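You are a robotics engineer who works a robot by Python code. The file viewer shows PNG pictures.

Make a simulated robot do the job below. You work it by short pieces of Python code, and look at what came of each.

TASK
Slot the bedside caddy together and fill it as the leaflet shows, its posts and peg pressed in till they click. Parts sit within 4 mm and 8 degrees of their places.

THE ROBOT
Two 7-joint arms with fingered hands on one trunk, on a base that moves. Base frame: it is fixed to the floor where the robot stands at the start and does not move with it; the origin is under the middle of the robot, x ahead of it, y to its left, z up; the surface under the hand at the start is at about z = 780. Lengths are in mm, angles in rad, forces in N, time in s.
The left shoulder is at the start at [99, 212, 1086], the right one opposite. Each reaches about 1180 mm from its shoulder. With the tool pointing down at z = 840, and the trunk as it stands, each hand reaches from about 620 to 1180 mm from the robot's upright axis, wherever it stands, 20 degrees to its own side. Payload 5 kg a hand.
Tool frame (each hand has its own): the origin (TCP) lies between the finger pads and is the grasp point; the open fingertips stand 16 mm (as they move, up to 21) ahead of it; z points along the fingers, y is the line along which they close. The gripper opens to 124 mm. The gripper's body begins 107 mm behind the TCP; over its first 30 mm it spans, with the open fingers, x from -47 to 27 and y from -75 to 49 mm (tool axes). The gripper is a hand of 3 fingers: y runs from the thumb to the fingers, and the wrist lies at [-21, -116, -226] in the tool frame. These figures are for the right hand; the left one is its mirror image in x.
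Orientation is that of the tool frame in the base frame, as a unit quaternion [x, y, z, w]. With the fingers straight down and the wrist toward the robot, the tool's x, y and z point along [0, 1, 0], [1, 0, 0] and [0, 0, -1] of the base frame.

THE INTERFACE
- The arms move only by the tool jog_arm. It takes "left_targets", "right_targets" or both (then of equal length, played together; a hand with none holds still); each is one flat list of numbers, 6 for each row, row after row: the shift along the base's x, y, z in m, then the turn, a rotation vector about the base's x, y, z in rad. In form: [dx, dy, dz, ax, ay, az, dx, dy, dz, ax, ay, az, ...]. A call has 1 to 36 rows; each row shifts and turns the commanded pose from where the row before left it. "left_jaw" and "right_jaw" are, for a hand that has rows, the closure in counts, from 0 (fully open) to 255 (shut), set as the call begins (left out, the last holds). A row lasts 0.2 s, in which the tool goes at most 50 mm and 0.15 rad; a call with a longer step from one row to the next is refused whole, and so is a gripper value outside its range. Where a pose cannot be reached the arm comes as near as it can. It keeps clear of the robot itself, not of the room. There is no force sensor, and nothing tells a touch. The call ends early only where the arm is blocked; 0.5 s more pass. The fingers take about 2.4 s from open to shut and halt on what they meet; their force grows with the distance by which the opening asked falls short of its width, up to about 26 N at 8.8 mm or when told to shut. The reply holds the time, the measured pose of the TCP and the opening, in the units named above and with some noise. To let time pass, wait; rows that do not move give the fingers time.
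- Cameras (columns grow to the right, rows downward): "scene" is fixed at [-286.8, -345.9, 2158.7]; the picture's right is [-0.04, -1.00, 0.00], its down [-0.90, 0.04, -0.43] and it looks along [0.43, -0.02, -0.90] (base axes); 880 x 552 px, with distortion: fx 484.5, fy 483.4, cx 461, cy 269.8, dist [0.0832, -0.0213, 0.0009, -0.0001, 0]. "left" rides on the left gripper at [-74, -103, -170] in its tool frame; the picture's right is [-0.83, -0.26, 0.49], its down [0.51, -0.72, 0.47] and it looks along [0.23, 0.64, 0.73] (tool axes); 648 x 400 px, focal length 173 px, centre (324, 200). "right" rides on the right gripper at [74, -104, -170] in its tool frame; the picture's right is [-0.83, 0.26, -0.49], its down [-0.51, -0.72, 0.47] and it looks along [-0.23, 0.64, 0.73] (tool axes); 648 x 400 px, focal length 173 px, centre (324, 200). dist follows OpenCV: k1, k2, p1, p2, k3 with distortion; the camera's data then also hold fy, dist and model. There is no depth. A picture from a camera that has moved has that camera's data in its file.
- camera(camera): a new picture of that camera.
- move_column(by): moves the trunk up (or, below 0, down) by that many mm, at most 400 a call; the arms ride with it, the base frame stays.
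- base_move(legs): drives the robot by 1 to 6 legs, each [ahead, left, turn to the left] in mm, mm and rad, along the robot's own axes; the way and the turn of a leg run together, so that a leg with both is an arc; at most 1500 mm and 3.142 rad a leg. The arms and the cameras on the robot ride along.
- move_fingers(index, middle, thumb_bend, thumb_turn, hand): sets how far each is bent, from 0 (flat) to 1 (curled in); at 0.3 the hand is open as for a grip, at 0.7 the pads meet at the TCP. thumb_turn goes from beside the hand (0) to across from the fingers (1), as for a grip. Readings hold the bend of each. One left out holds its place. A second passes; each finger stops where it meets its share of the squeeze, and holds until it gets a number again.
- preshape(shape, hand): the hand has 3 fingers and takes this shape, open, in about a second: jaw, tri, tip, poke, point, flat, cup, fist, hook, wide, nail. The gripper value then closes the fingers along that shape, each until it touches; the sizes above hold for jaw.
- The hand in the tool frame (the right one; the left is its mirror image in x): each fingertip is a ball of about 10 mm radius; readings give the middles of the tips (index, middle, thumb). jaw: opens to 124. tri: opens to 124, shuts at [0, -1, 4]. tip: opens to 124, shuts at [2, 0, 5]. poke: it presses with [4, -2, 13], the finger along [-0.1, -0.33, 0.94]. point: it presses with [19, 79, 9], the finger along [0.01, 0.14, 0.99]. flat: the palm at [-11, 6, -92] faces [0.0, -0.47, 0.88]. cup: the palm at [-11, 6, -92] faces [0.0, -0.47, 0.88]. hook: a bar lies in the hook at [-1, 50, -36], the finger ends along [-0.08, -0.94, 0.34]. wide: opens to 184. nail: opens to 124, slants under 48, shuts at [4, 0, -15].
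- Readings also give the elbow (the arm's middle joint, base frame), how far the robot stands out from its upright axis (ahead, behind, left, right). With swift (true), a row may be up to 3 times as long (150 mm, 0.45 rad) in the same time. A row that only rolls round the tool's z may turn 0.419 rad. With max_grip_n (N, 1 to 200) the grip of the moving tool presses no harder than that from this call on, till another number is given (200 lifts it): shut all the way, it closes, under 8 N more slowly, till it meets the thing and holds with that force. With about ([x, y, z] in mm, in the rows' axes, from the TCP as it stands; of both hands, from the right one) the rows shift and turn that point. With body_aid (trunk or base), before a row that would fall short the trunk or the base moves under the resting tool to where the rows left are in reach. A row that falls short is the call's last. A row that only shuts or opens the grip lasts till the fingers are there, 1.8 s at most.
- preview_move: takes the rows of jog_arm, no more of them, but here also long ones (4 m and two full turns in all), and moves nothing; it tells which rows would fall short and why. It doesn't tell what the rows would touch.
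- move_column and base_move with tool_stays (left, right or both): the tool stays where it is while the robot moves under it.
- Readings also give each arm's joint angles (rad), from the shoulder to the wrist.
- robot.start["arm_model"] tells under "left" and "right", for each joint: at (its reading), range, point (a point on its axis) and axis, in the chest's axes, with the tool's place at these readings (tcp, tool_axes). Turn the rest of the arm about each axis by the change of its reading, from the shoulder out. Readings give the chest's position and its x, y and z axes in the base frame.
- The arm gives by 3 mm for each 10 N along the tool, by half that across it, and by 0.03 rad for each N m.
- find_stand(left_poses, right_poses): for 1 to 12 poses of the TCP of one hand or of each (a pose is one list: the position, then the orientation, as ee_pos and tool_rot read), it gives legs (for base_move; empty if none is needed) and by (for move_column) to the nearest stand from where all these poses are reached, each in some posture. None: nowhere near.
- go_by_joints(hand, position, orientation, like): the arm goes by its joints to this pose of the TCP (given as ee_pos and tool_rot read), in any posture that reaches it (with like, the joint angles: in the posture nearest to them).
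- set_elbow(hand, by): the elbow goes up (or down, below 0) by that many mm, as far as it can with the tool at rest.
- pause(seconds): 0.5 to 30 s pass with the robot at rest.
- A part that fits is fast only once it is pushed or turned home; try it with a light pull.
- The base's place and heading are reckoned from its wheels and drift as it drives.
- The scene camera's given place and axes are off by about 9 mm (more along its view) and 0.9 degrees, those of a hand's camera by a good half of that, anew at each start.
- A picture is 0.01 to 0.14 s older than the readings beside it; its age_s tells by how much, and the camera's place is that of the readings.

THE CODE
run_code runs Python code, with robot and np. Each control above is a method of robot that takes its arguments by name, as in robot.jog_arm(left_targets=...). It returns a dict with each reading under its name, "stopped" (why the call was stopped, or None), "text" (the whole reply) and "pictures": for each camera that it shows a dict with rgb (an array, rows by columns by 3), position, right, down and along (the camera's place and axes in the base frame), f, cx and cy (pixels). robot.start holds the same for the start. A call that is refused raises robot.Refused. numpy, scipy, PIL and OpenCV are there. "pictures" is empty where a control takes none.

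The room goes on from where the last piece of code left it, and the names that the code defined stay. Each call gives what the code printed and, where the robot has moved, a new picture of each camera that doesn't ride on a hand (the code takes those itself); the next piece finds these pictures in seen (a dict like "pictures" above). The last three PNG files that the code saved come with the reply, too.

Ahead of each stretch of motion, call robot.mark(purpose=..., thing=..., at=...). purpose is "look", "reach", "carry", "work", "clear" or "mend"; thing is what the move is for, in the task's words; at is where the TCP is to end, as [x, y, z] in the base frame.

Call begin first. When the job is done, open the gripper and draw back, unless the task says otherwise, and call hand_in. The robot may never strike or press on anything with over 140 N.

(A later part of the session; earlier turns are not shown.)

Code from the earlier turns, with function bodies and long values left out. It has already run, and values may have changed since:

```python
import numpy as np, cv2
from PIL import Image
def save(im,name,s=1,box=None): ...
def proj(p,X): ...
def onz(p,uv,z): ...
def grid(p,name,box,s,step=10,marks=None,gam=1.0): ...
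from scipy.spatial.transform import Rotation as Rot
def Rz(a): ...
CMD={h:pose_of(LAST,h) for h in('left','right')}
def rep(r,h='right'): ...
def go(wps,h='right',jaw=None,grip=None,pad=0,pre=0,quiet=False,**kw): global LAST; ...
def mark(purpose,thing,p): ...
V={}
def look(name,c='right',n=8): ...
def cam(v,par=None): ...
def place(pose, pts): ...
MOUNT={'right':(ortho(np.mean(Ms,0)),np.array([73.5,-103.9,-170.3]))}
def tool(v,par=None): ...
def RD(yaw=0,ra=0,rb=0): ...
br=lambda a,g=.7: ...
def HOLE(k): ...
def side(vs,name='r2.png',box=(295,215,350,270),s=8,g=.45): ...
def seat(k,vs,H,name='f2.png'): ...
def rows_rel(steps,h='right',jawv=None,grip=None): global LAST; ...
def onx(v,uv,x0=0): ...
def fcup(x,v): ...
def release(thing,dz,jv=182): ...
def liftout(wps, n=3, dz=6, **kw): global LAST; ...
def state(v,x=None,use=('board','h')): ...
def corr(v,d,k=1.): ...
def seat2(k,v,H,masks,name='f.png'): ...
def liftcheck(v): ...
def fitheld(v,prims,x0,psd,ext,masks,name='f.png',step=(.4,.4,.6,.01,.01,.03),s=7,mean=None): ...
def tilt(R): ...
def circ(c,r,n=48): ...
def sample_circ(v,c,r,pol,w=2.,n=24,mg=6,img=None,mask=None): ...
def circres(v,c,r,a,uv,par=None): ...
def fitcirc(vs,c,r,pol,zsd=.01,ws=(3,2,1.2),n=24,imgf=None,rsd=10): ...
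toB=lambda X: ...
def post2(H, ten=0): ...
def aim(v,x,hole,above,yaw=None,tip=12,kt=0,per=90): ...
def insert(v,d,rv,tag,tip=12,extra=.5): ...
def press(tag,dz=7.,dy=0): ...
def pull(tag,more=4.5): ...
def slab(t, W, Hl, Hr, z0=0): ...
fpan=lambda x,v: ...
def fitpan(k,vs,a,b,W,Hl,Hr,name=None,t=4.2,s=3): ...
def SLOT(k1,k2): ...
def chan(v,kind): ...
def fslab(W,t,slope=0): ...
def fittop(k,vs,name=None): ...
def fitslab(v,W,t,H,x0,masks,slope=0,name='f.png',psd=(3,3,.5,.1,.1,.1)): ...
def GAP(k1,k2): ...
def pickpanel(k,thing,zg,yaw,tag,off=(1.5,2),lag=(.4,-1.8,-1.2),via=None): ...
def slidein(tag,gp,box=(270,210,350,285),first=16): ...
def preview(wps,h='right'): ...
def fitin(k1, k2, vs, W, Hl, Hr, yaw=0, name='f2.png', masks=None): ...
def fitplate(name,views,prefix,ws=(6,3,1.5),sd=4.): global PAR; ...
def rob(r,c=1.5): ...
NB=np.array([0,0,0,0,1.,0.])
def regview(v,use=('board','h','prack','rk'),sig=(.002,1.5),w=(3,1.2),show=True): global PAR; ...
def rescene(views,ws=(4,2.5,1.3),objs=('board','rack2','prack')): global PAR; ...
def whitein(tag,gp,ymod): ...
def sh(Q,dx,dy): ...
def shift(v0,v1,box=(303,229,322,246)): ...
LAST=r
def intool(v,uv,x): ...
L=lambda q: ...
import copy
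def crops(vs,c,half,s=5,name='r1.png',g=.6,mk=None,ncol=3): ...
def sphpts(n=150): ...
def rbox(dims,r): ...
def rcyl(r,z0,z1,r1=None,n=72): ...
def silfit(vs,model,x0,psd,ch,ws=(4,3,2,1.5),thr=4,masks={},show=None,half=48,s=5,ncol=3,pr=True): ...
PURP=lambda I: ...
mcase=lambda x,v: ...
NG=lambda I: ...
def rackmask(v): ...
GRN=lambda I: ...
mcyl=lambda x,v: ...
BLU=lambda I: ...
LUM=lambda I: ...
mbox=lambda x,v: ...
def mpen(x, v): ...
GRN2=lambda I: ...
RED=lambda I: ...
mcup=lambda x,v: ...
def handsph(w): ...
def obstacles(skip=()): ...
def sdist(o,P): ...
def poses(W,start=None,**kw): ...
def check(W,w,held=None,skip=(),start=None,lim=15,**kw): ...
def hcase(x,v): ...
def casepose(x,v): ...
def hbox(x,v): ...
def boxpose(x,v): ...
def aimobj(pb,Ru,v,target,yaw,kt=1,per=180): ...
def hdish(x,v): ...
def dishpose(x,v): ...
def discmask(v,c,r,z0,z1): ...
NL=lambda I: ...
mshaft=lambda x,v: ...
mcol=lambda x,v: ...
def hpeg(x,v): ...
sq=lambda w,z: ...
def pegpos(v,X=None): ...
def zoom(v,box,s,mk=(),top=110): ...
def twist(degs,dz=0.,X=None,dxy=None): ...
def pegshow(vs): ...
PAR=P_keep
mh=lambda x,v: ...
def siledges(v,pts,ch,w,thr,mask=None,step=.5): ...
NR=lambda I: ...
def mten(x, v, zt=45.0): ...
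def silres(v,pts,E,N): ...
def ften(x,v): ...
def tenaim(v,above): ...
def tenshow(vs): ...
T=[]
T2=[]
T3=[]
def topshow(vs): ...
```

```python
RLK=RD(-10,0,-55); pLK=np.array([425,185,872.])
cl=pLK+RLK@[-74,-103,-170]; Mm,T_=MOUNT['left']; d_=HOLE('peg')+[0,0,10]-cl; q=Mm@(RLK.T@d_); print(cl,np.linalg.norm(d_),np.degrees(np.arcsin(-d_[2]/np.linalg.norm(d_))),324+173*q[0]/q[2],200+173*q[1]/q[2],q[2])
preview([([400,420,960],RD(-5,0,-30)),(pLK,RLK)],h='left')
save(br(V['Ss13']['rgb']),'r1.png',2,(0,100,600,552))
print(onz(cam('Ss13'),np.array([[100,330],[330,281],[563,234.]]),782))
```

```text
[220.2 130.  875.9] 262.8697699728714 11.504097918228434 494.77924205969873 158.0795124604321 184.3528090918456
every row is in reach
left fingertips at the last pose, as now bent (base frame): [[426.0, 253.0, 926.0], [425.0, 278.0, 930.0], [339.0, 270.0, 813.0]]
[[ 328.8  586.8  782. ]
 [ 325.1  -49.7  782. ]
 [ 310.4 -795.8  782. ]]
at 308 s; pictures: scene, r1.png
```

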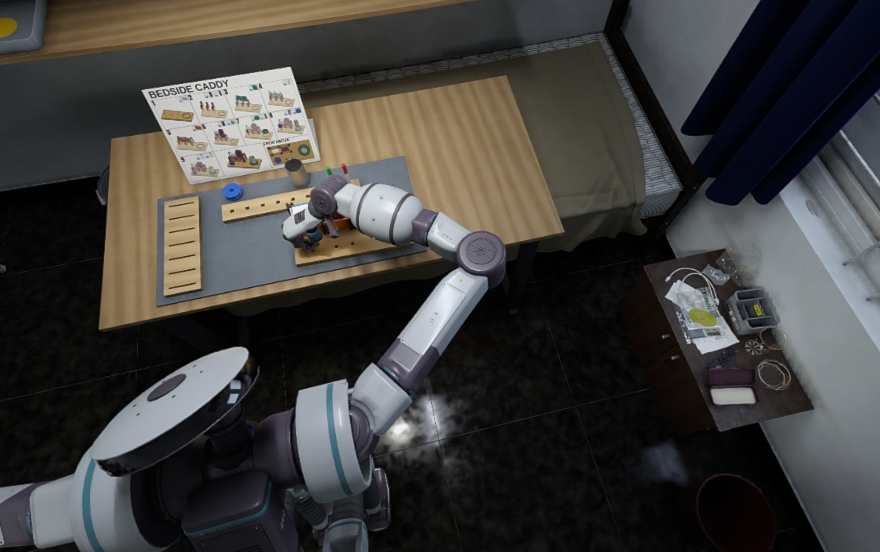

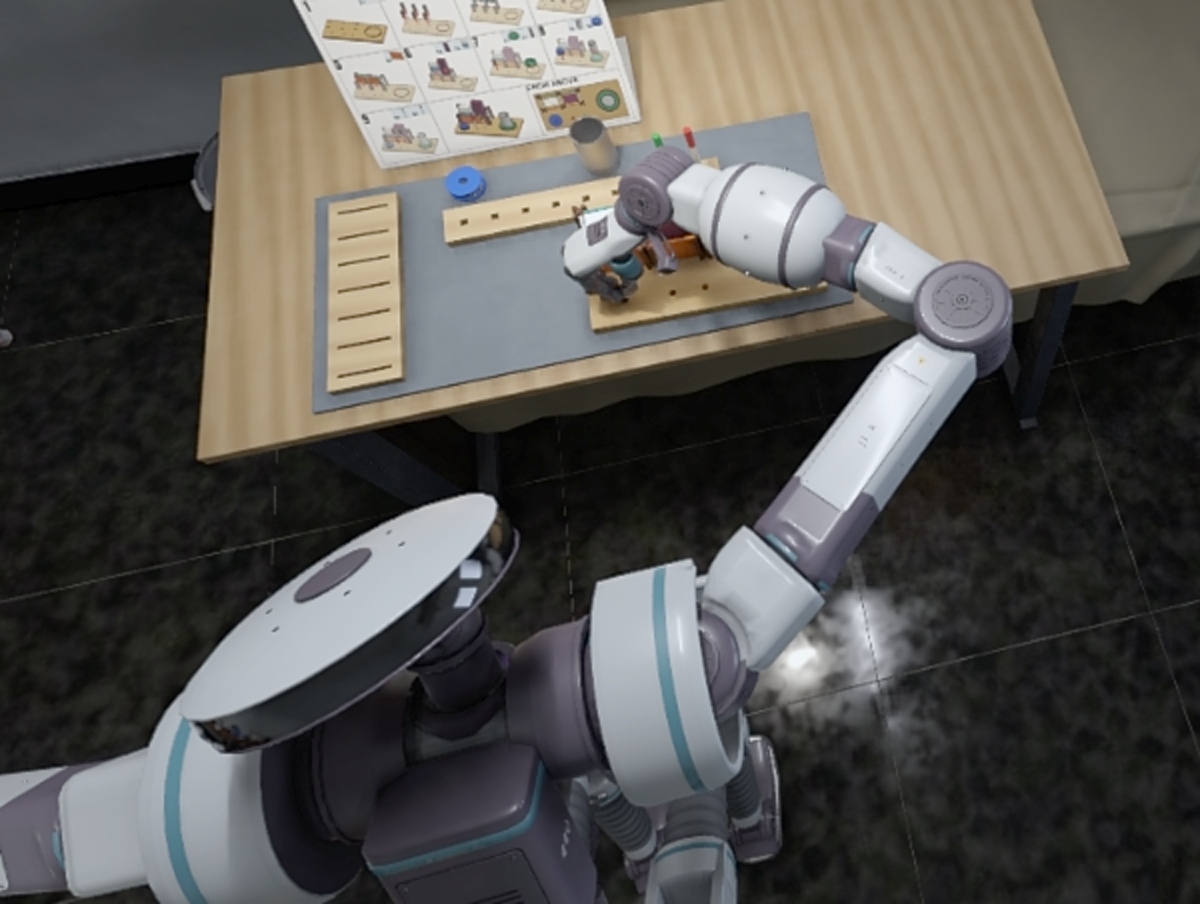

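```python
mark('mend','peg',CMD['right'][0]+[0,0,3]); rows_rel([[-.7,0,1.5],[0,0,1.5]])
pLK=np.array([425,185,880.]); mark('look','peg',pLK)
r=go([([400,420,965],RD(-5,0,-30)),(pLK,RLK)],h='left',blend=80,vend=10,pad=1); rep(r,'right')
look('Ls15','left',30); look('s15',n=20); regview('s15',use=('board','h','rk','prack')); print(tool('s15')[0],tool('s15')[0]-CMD['right'][0])
save(br(V['Ls15']['rgb']),'r1.png',2)
u_=proj(cam('Ls15'),HOLE('peg')+[0,0,20]).astype(int); b_=(u_[0]-45,u_[1]-45,u_[0]+45,u_[1]+45)
Image.fromarray(zoom('Ls15',b_,11,top=150)).save('r2.png')
```

```text
t=308.9 stop=None pos [427.5 -22.7 845.4] dev [ 1.4 -2.5 -0.3] rot dev [0.0, 0.0, 0.13] open 0.0 tips [[7.7, 0.3, 3.2], [-15.6, 10.4, 4.5], [0.2, -7.5, 2.2]]
t=312.6 stop=None pos [424.9 184.2 879.3] dev [-0.1 -0.8 -0.7] rot dev [-0.05, 0.16, -0.16] open 123.7 tips [[-9.7, 70.6, 4.0], [16.2, 71.8, 4.5], [-0.2, -72.0, 2.0]]
t=312.6 stop=None pos [428.  -24.  844.5] dev [ 2.  -3.8 -1.2] rot dev [0.0, 0.0, 0.13] open 0.0 tips [[9.0, -0.6, 3.1], [-15.6, 10.4, 4.5], [0.2, -7.5, 2.2]]
s15 view corr [-0.03, -0.03, -0.14] [0.95, 4.42, -0.35] n 102 res 0.11
[428.7 -19.5 845.6] [ 2.7  0.7 -0.1]
at 313 s; pictures: scene, r1.png, r2.png
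```

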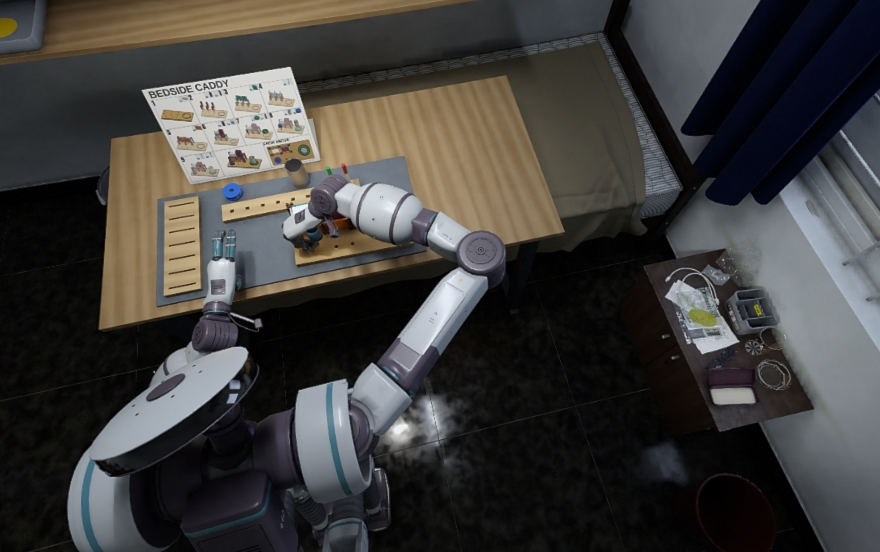

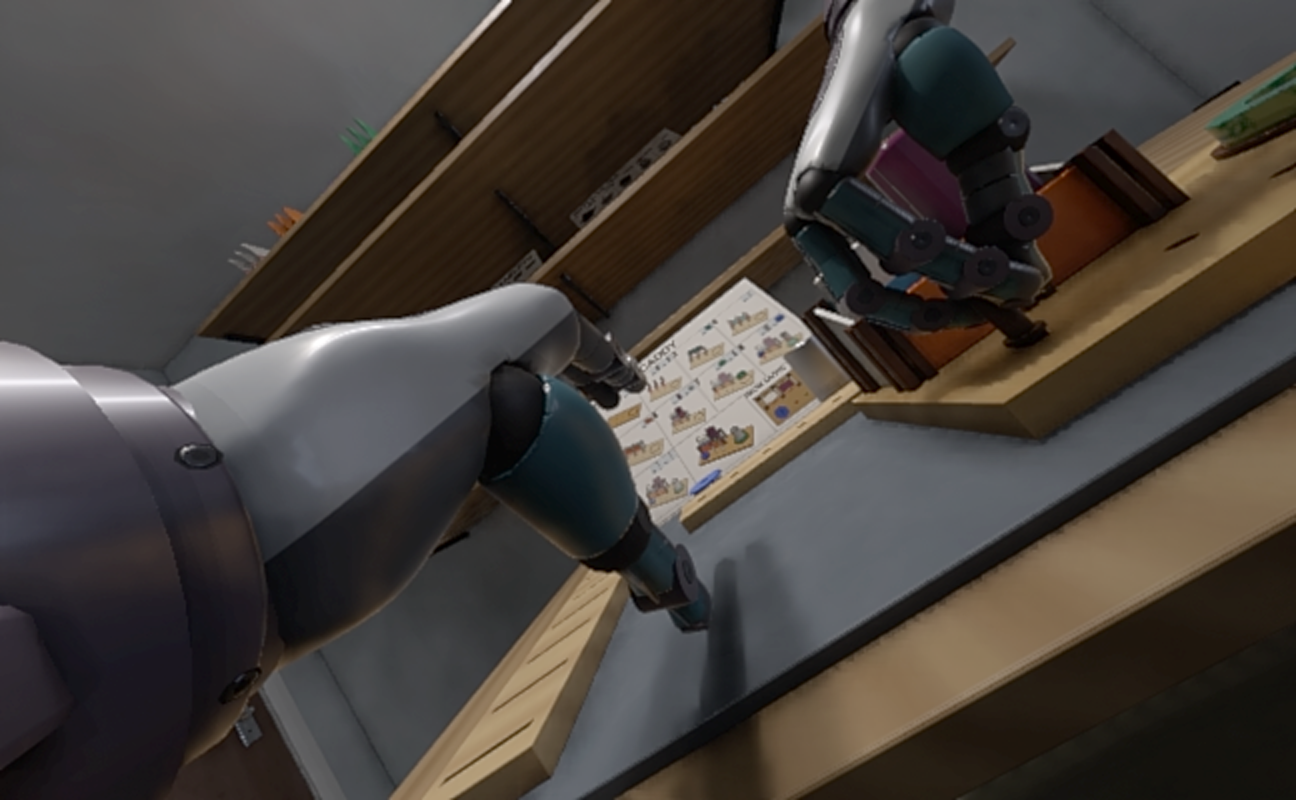

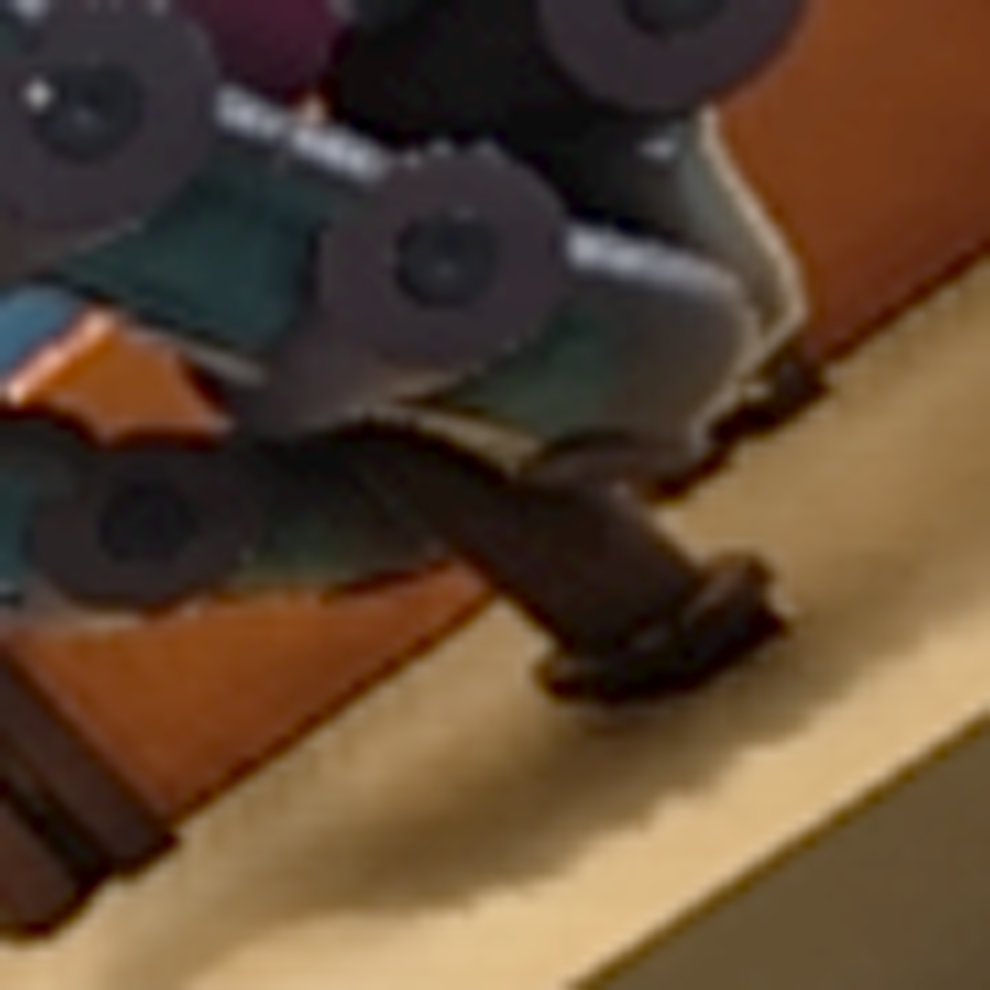

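```python
def upright(v,c,half=(35,30),ppm=14,mk=(),top=150):
    p=cam(v); f=c-p['position']; f[2]=0; f/=np.linalg.norm(f); rgt=np.array([f[1],-f[0],0]); up=np.array([0,0,1.])
    gx,gy=np.meshgrid(np.arange(-half[0],half[0],1/ppm),np.arange(half[1],-half[1],-1/ppm))
    uv=proj(p,c+gx[...,None]*rgt+gy[...,None]*up).astype(np.float32); a=cv2.remap(V[v]['rgb'],uv[...,0],uv[...,1],cv2.INTER_CUBIC); a=(np.clip(a/top,0,1)**.6*255).astype(np.uint8)
    for m,col in mk:
        D=m-p['position']; t=((c-p['position'])@f)/(D@f); Q=p['position']+D*t[:,None]-c; q=np.c_[(Q@rgt+half[0])*ppm,(half[1]-Q[:,2])*ppm]
        cv2.polylines(a,[np.round(q*16).astype(np.int32)],False,col,1,cv2.LINE_AA,4)
    return a
NB_keep=NB.copy(); NB=np.zeros(6)
regview('Ls15',use=('board','rack2','rk'),w=(4,2.5,1.2),sig=(.004,3)); NB=NB_keep
bd=PAR['bdim']; BE=place(PAR['board'],[[bd[0],bd[2],0],[bd[0],bd[3],0],[bd[1],bd[3],0]]); H0=HOLE('peg')
def pegmk(c=0): return [(np.linspace(BE[0],BE[1],30),(0,255,255)),(np.linspace(BE[1],BE[2],30),(0,255,255)),(H0+sq(5.3,0)@Rz(PAR['board'][3]).T,(255,0,255)),(H0+rcyl(8.7,c,c)[:73],(255,255,0)),(H0+rcyl(8.7,c+3,c+3)[:73],(255,255,0)),(np.array([H0,H0+[0,0,44]]),(0,255,0)),(HOLE('red')+rcyl(5.4,0,0)[:73],(255,0,0))]+[(HOLE(k)+sq(9.9,0)@Rz(PAR['board'][3]).T,(0,255,255)) for k in('FL','FM','FR')]
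Image.fromarray(np.vstack([upright('Ls15',H0+[0,0,15],(40,25),14),upright('Ls15',H0+[0,0,15],(40,25),14,pegmk())])).save('r1.png')
Image.fromarray(upright('Ls15',H0+[0,0,40],(130,80),5,pegmk())).save('r2.png')
```

```text
Ls15 view corr [-0.1, 0.04, -0.14] [2.41, 1.96, 1.51] n 130 res 0.13
at 313 s; pictures: r1.png, r2.png
```

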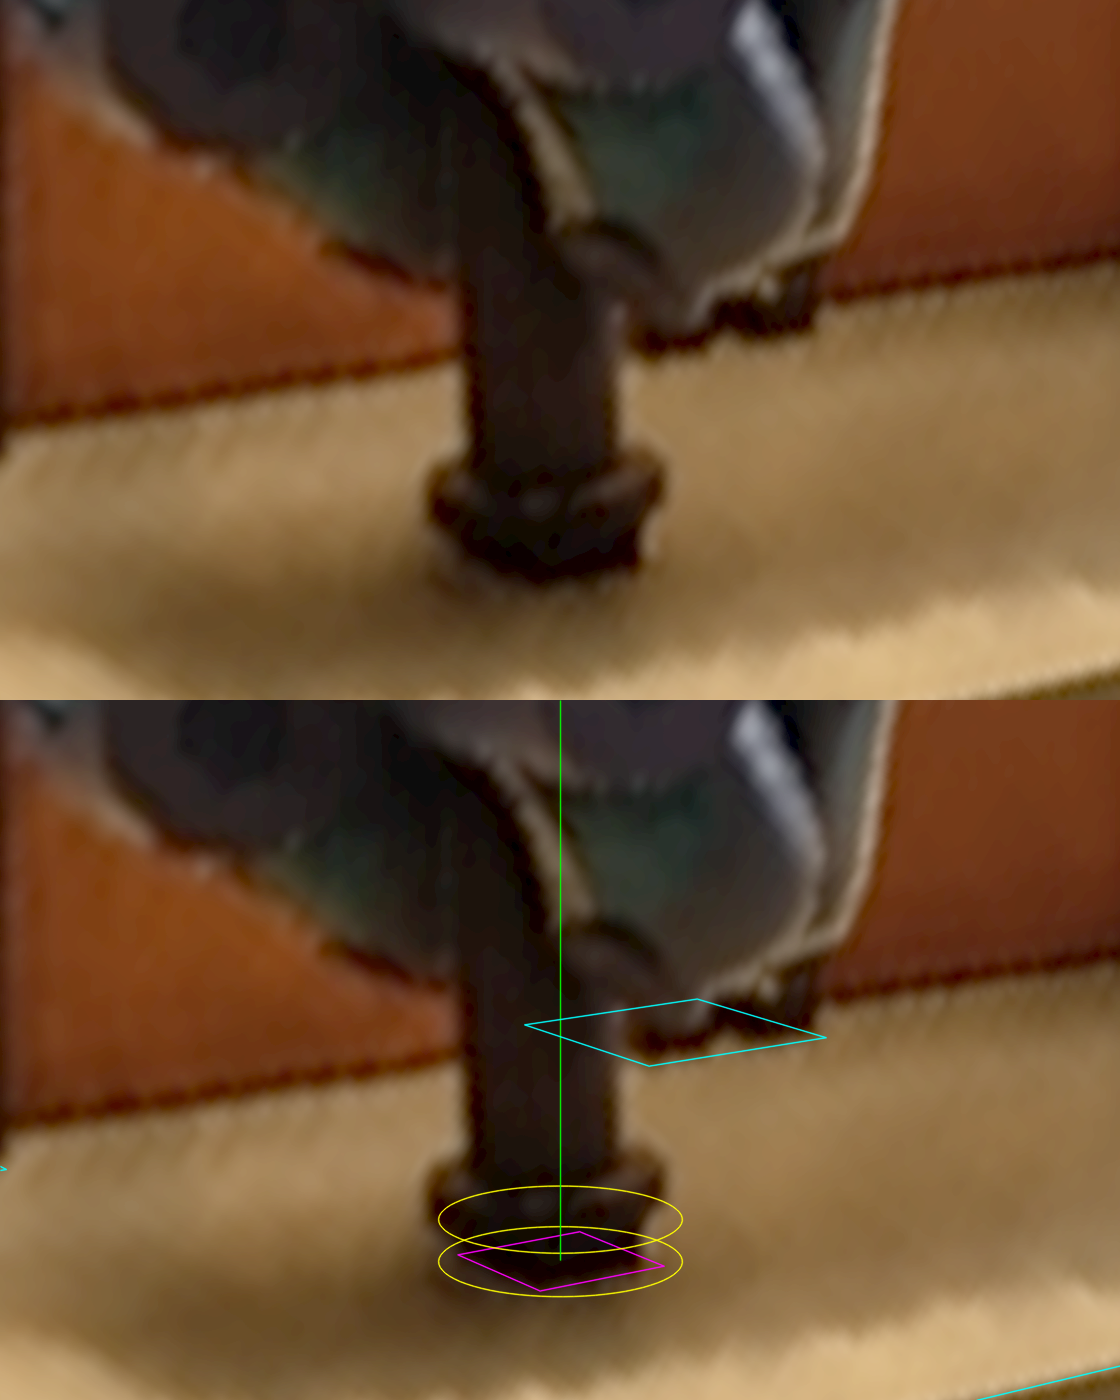

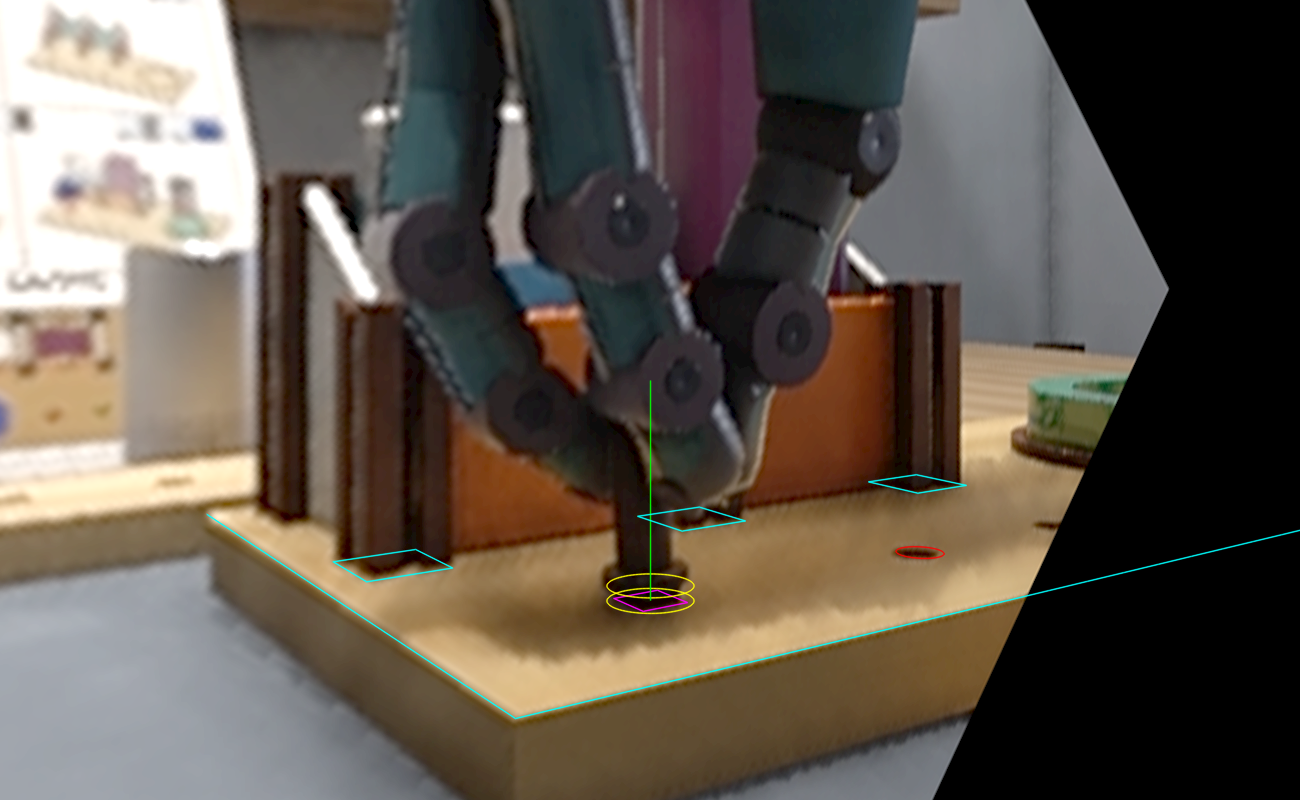

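```python
mark('mend','peg',CMD['right'][0]); rows_rel([[0,0,0],[0,0,0],[0,0,0]],jawv=200)
def lookL(v,n=20):
    look(v,'left',n); PAR['n_'+v]=PAR['n_Ls15'].copy()
lookL('Ls16'); look('s16',n=20); regview('s16',use=('board','h','rk','prack')); print(tool('s16')[0],tool('s16')[0]-CMD['right'][0])
Image.fromarray(np.vstack([upright(v,H0+[0,0,22],(40,30),11) for v in('Ls15','Ls16')])).save('r1.png')
grid(V['s16'],'r2.png',(300,210,355,270),11,marks=[proj(cam('s16'),H0+rcyl(8.7,0,0)[:73]),proj(cam('s16'),H0+rcyl(4.3,43.8,43.8)[:73])],gam=.45)
P_keep=copy.deepcopy(PAR); rescene(['s16'],objs=('board',)); PAR=P_keep
```

```text
t=314.0 stop=None pos [426.9 -22.4 842.7] dev [ 0.9 -2.1 -3. ] rot dev [0.04, 0.23, 0.24] open 28.4 tips [[9.0, 22.9, 5.3], [-15.1, 24.2, 4.9], [0.1, -24.1, 2.9]]
s16 view corr [-0.05, -0.13, -0.14] [2.26, 3.79, 1.44] n 101 res 0.16
[428.1 -18.5 844.2] [ 2.1  1.7 -1.5]
board [513.3267, -70.5962, 813.4647, -0.0318] moved [-0.326, -0.979, -0.0, 0.003]
s16 [-0.02, -0.11, -0.07] [1.9 1.4 2.3] 107 0.18
at 314 s; pictures: scene, r1.png, r2.png
```

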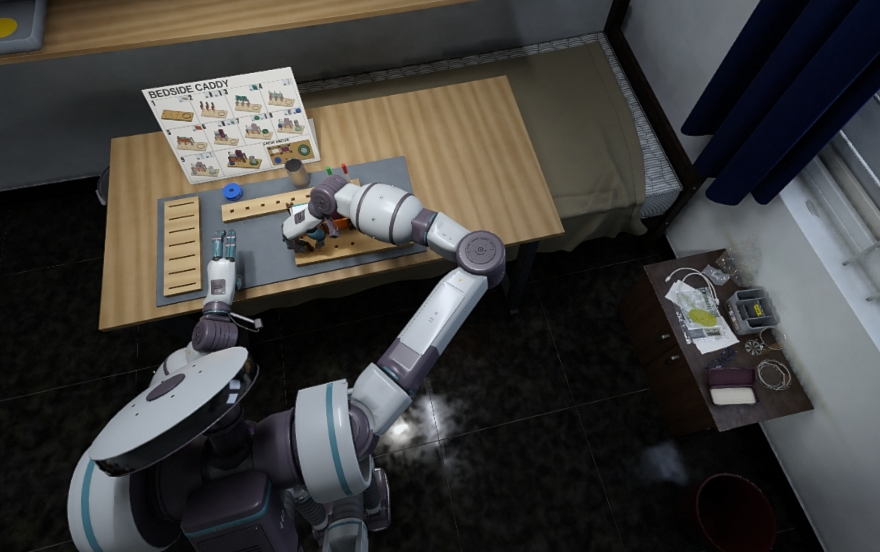

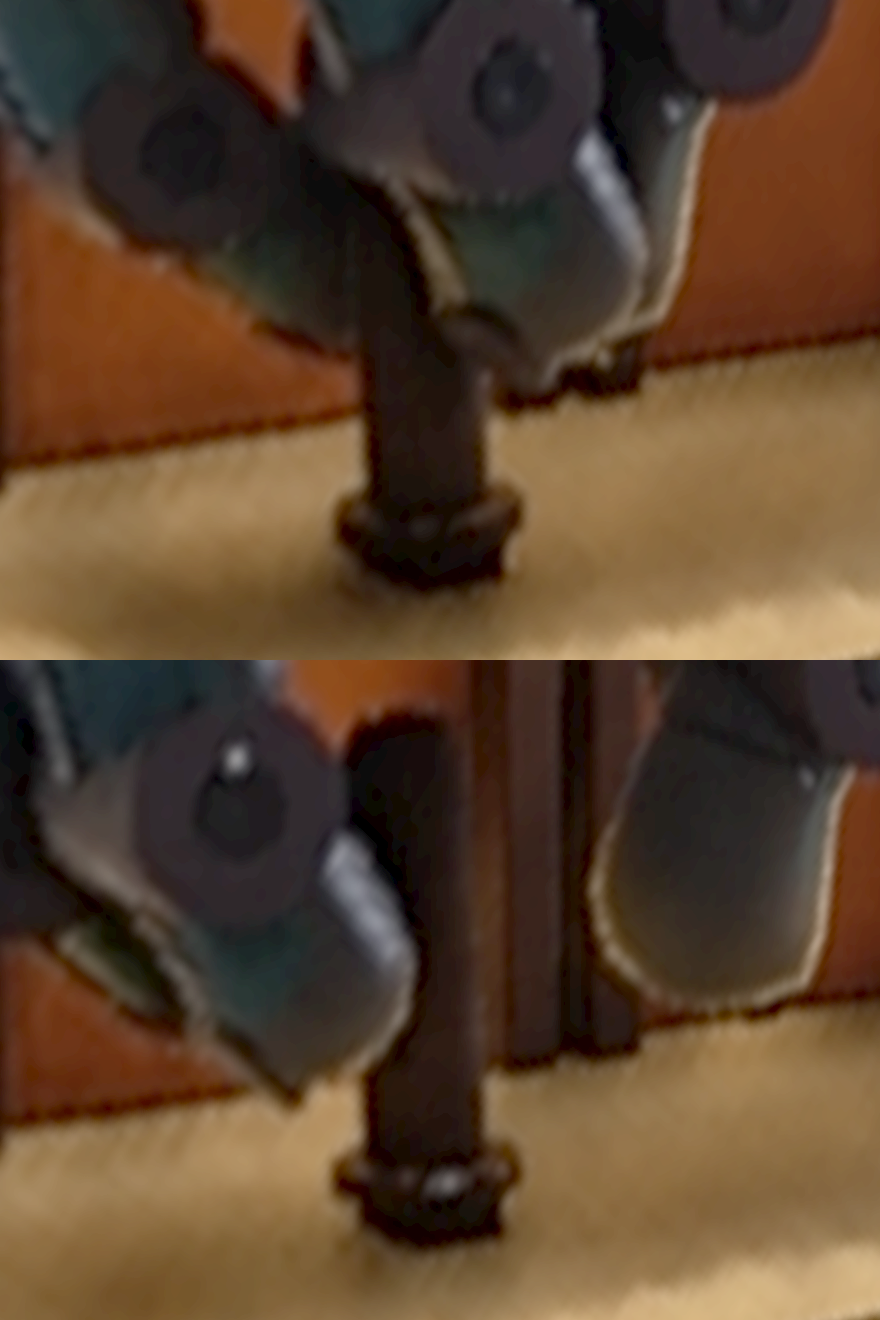

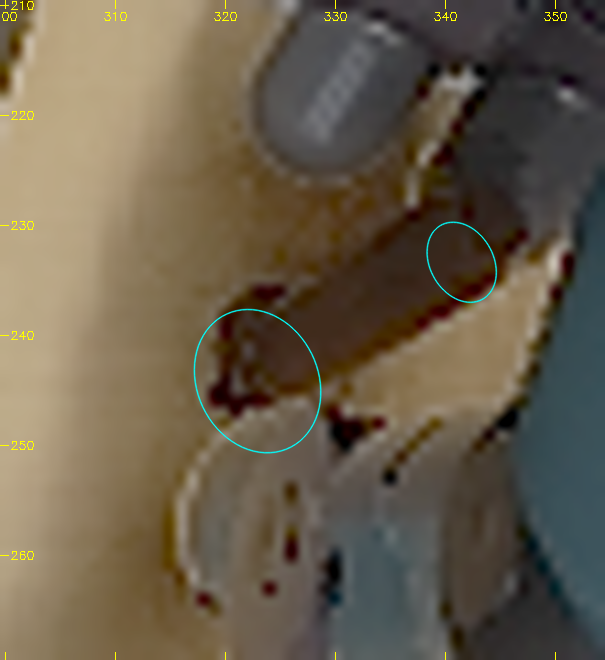

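```python
def mpg(x,v):  # foot offset a,b, gap, lean a,b
    return np.r_[rcyl(5.5,14,41.8,n=24),rcyl(4.3,43,43.8,n=24)]@Rot.from_rotvec(np.radians([-x[4],x[3],0])).as_matrix().T+H0+x[:3]
mR=np.zeros((400,648),np.uint8); mR[:,:328]=1; mR[:,339:]=1; mR[244:]=1; mR[226:233,334:339]=1
x=silfit(['s16'],mpg,[0,0,3.7,2,3],[.4,.4,.3,5,5],NR,ws=(2,1.5,1.2),thr=2,masks={'s16':mR})
Qx=Rot.from_rotvec(np.radians([-x[4],x[3],0])).as_matrix(); TOPP=H0+x[:3]+Qx@[0,0,43.8]; print(TOPP,TOPP-H0,(TOPP-H0)[:2]@[.57,.82])
grid(V['s16'],'r2.png',(310,215,355,255),14,marks=[proj(cam('s16'),H0+x[:3]+rcyl(8.7,0,0)[:73]@Qx.T),proj(cam('s16'),TOPP+rcyl(4.3,0,0)[:73])],gam=.45)
mk=[(H0+x[:3]+rcyl(8.7,0,0)[:73]@Qx.T,(255,255,0)),(TOPP+rcyl(4.3,0,0)[:73],(255,255,0)),(H0+sq(5.3,0)@Rz(PAR['board'][3]).T,(255,0,255))]
Image.fromarray(upright('Ls16',H0+[0,0,22],(30,30),14,mk)).save('r1.png')
```

```text
fit [-0.013, 0.107, 3.732, 1.26, 4.887] sd [0.34, 0.33, 0.3, 1.66, 1.96] [('s16', 28, 0.18)]
[432.6 -13.2 860.8] [ 0.9  3.8 47.4] 3.688719101136149
at 314 s; pictures: r2.png, r1.png
```

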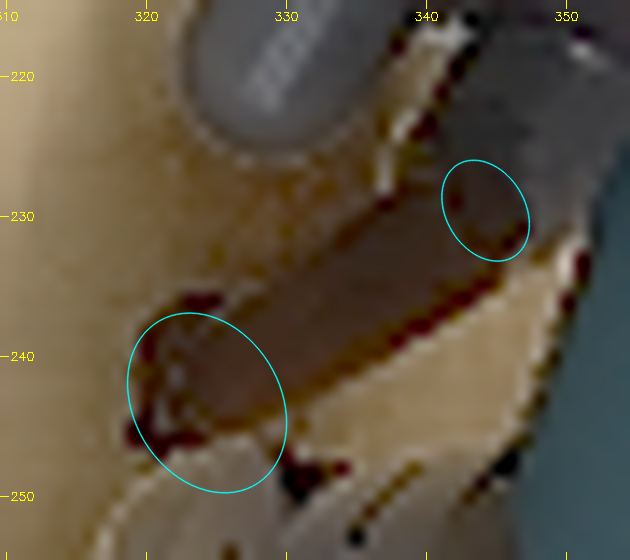

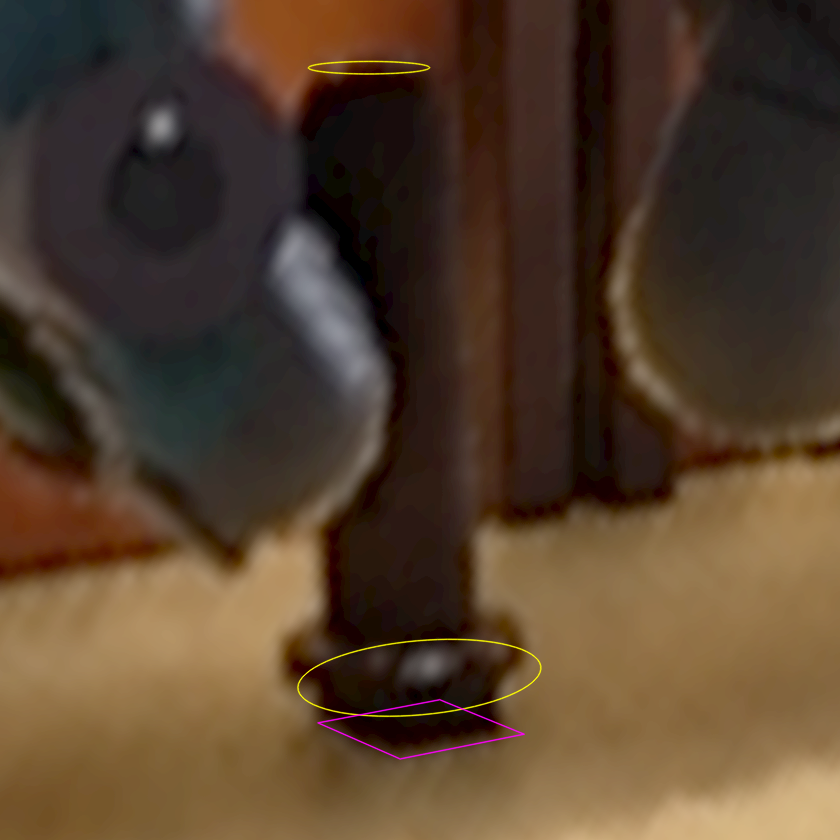

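```python
TOPP=H0+[.7,2.6,46.9]; R=CMD['right'][1]; lag=np.array([1.8,1.5,-1.5]); pT=TOPP-R@[0,-24,13.2]; c=CMD['right'][0]
W=[[c[0],c[1],882],[pT[0]-lag[0],pT[1]-lag[1],884],pT-lag+[0,0,2.5]]
e,_=check(W+[pT+[0,0,-8]],27,skip=('peg',),lim=25)
mark('work','peg',pT-[0,0,4])
r=go(W,vmax=16,acc=8,vend=4,blend=8,pad=1); lookL('Ls17'); look('s17',n=20); regview('s17',use=('board','h','rk','prack')); P_,Rt=tool('s17'); print(P_,P_-CMD['right'][0],P_+Rt@[0,-24,13.2]-TOPP)
Image.fromarray(upright('Ls17',H0+[0,0,36],(40,42),10,[(P_+Rt@[0,-24,13.2]+rcyl(2,0,0)[:73],(255,255,0))])).save('r1.png')
```

```text
5 rows {('hand', 'FL'): (13.4, 0.0, 8), ('hand', 'FLFM'): (24.0, 0.0, 8), ('hand', 'board'): (18.7, 0.0, 0)}
t=315.9 stop=None pos [434.3   3.6 877.1] dev [ 0.5 -4.3 -0.5] rot dev [0.04, 0.23, 0.24] open 28.4 tips [[9.0, 22.9, 5.3], [-14.8, 23.7, 5.2], [0.1, -24.1, 2.9]]
s17 view corr [-0.0, -0.07, -0.11] [0.73, 4.41, -0.07] n 95 res 0.1
[436.5   8.4 876.1] [ 2.7  0.5 -1.4] [ 0.9 -1.   2.6]
at 316 s; pictures: scene, r1.png
```

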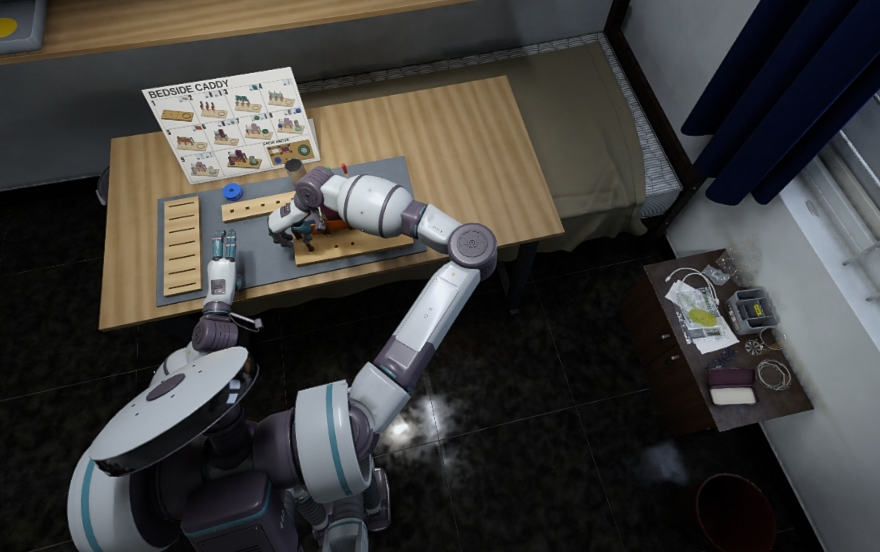

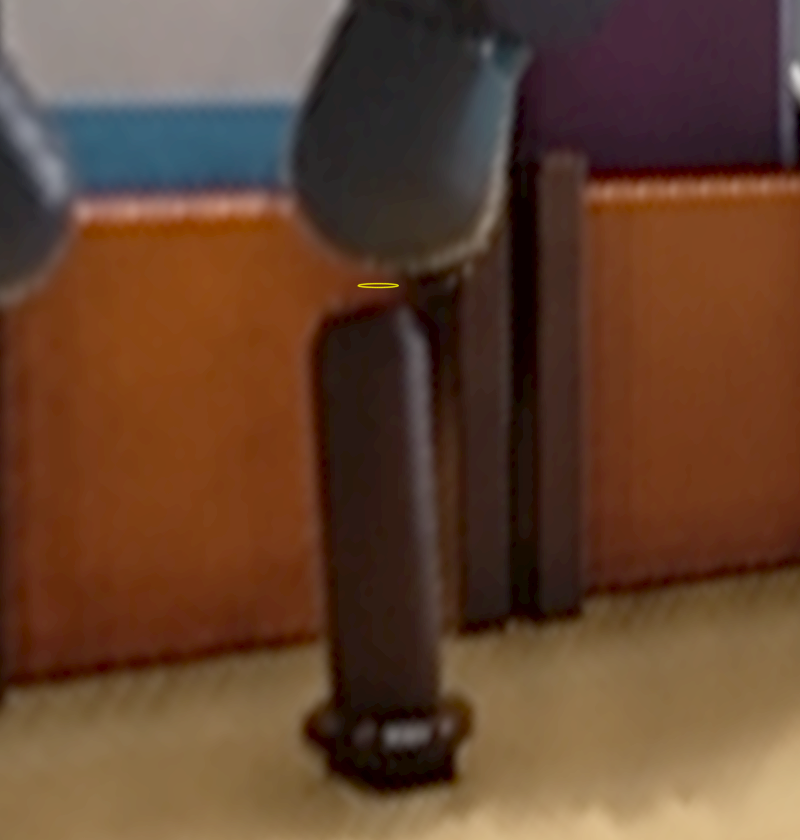

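```python
rows_rel([[-.5,1.2,-2.5],[0,0,-2.5],[-.3,-.4,-2.5],[-.2,-.4,-2.5],[0,0,-2.3],[0,0,-2],[0,0,0]]); lookL('Ls18'); look('s18',n=20); regview('s18',use=('board','h','rk','prack')); P_,Rt=tool('s18'); print(P_,P_-CMD['right'][0],P_+Rt@[0,-24,13.2]-TOPP)
Image.fromarray(np.hstack([upright(v,H0+[0,0,30],(24,38),12) for v in('Ls17','Ls18')])).save('r1.png')
```

```text
t=317.5 stop=None pos [432.7   5.5 871.6] dev [-0.2 -2.7  8.3] rot dev [-0.6, -0.13, 0.01] open 26.8 tips [[9.0, 22.9, 5.3], [-14.8, 23.7, 5.2], [-0.7, -23.0, 3.6]]
s18 view corr [-0.06, -0.14, -0.11] [0.82, 3.98, 0.18] n 98 res 0.11
[434.3   9.6 871.9] [1.4 1.3 8.7] [-1.3  0.1 -1.4]
at 318 s; pictures: scene, r1.png
```

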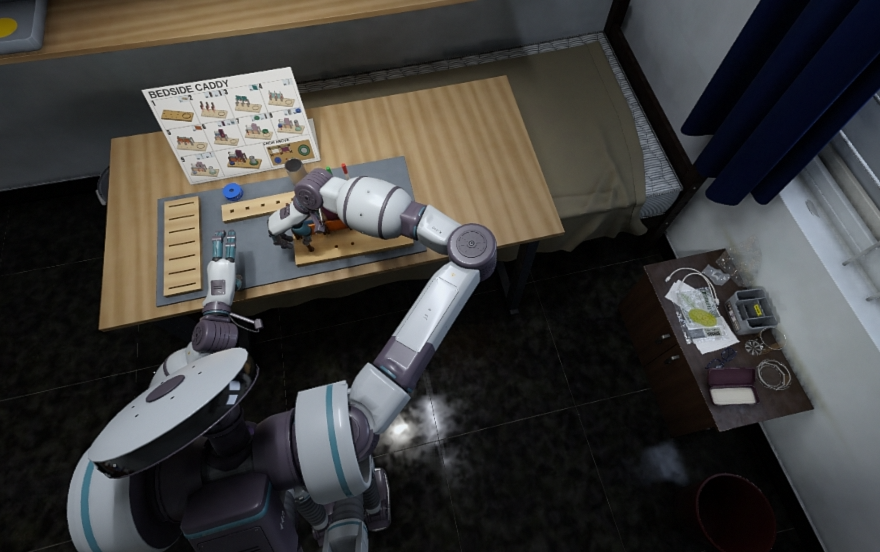

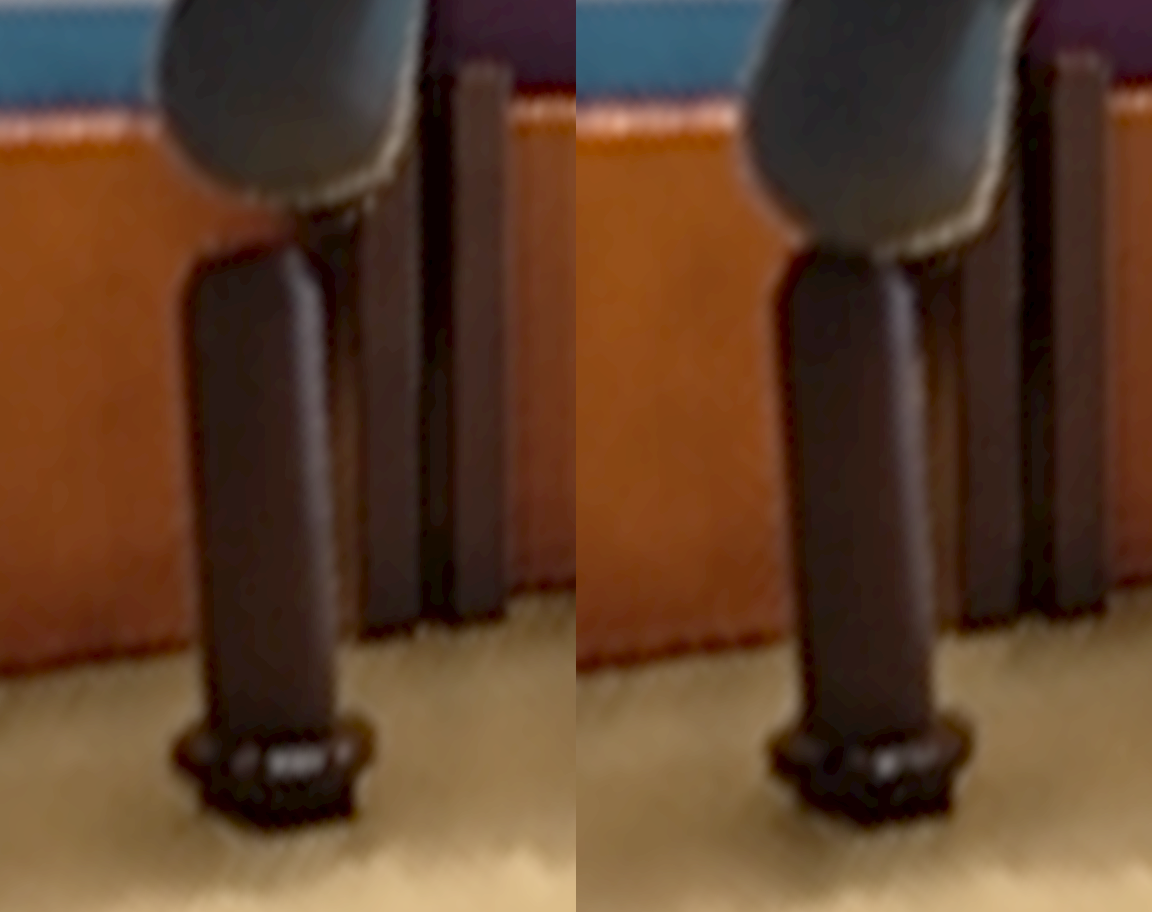

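```python
lookL('Ls18h',80); lookL('Ls18h2',1)
a=upright('Ls18h',H0+[0,0,3],(14,9),44,top=110)
mk=[(H0+[0.5,.8,0.6]+sq(5.3,0)@Rz(PAR['board'][3]).T,(255,0,255))]
Image.fromarray(a).save('r1.png')
u_=proj(cam('Ls18h'),H0+[0,0,4]).astype(int); b_=(u_[0]-16,u_[1]-14,u_[0]+16,u_[1]+14)
Image.fromarray(np.hstack([zoom('Ls18h',b_,20,top=110),zoom('Ls18h',b_,20,[(H0+sq(5.3,0)@Rz(PAR['board'][3]).T,(255,0,255))],top=110)])).save('r2.png')
# a post's tenon, as seen when it hung free
T=[]
for v in('f3','g3','h3','d4','e2','c2'):
    T.append(zoom(v,(285,228,335,278),8,top=160))
Image.fromarray(np.vstack([np.hstack(T[:3]),np.hstack(T[3:])])).save('r3.png')
```

```text
at 318 s; pictures: r1.png, r2.png, r3.png
```

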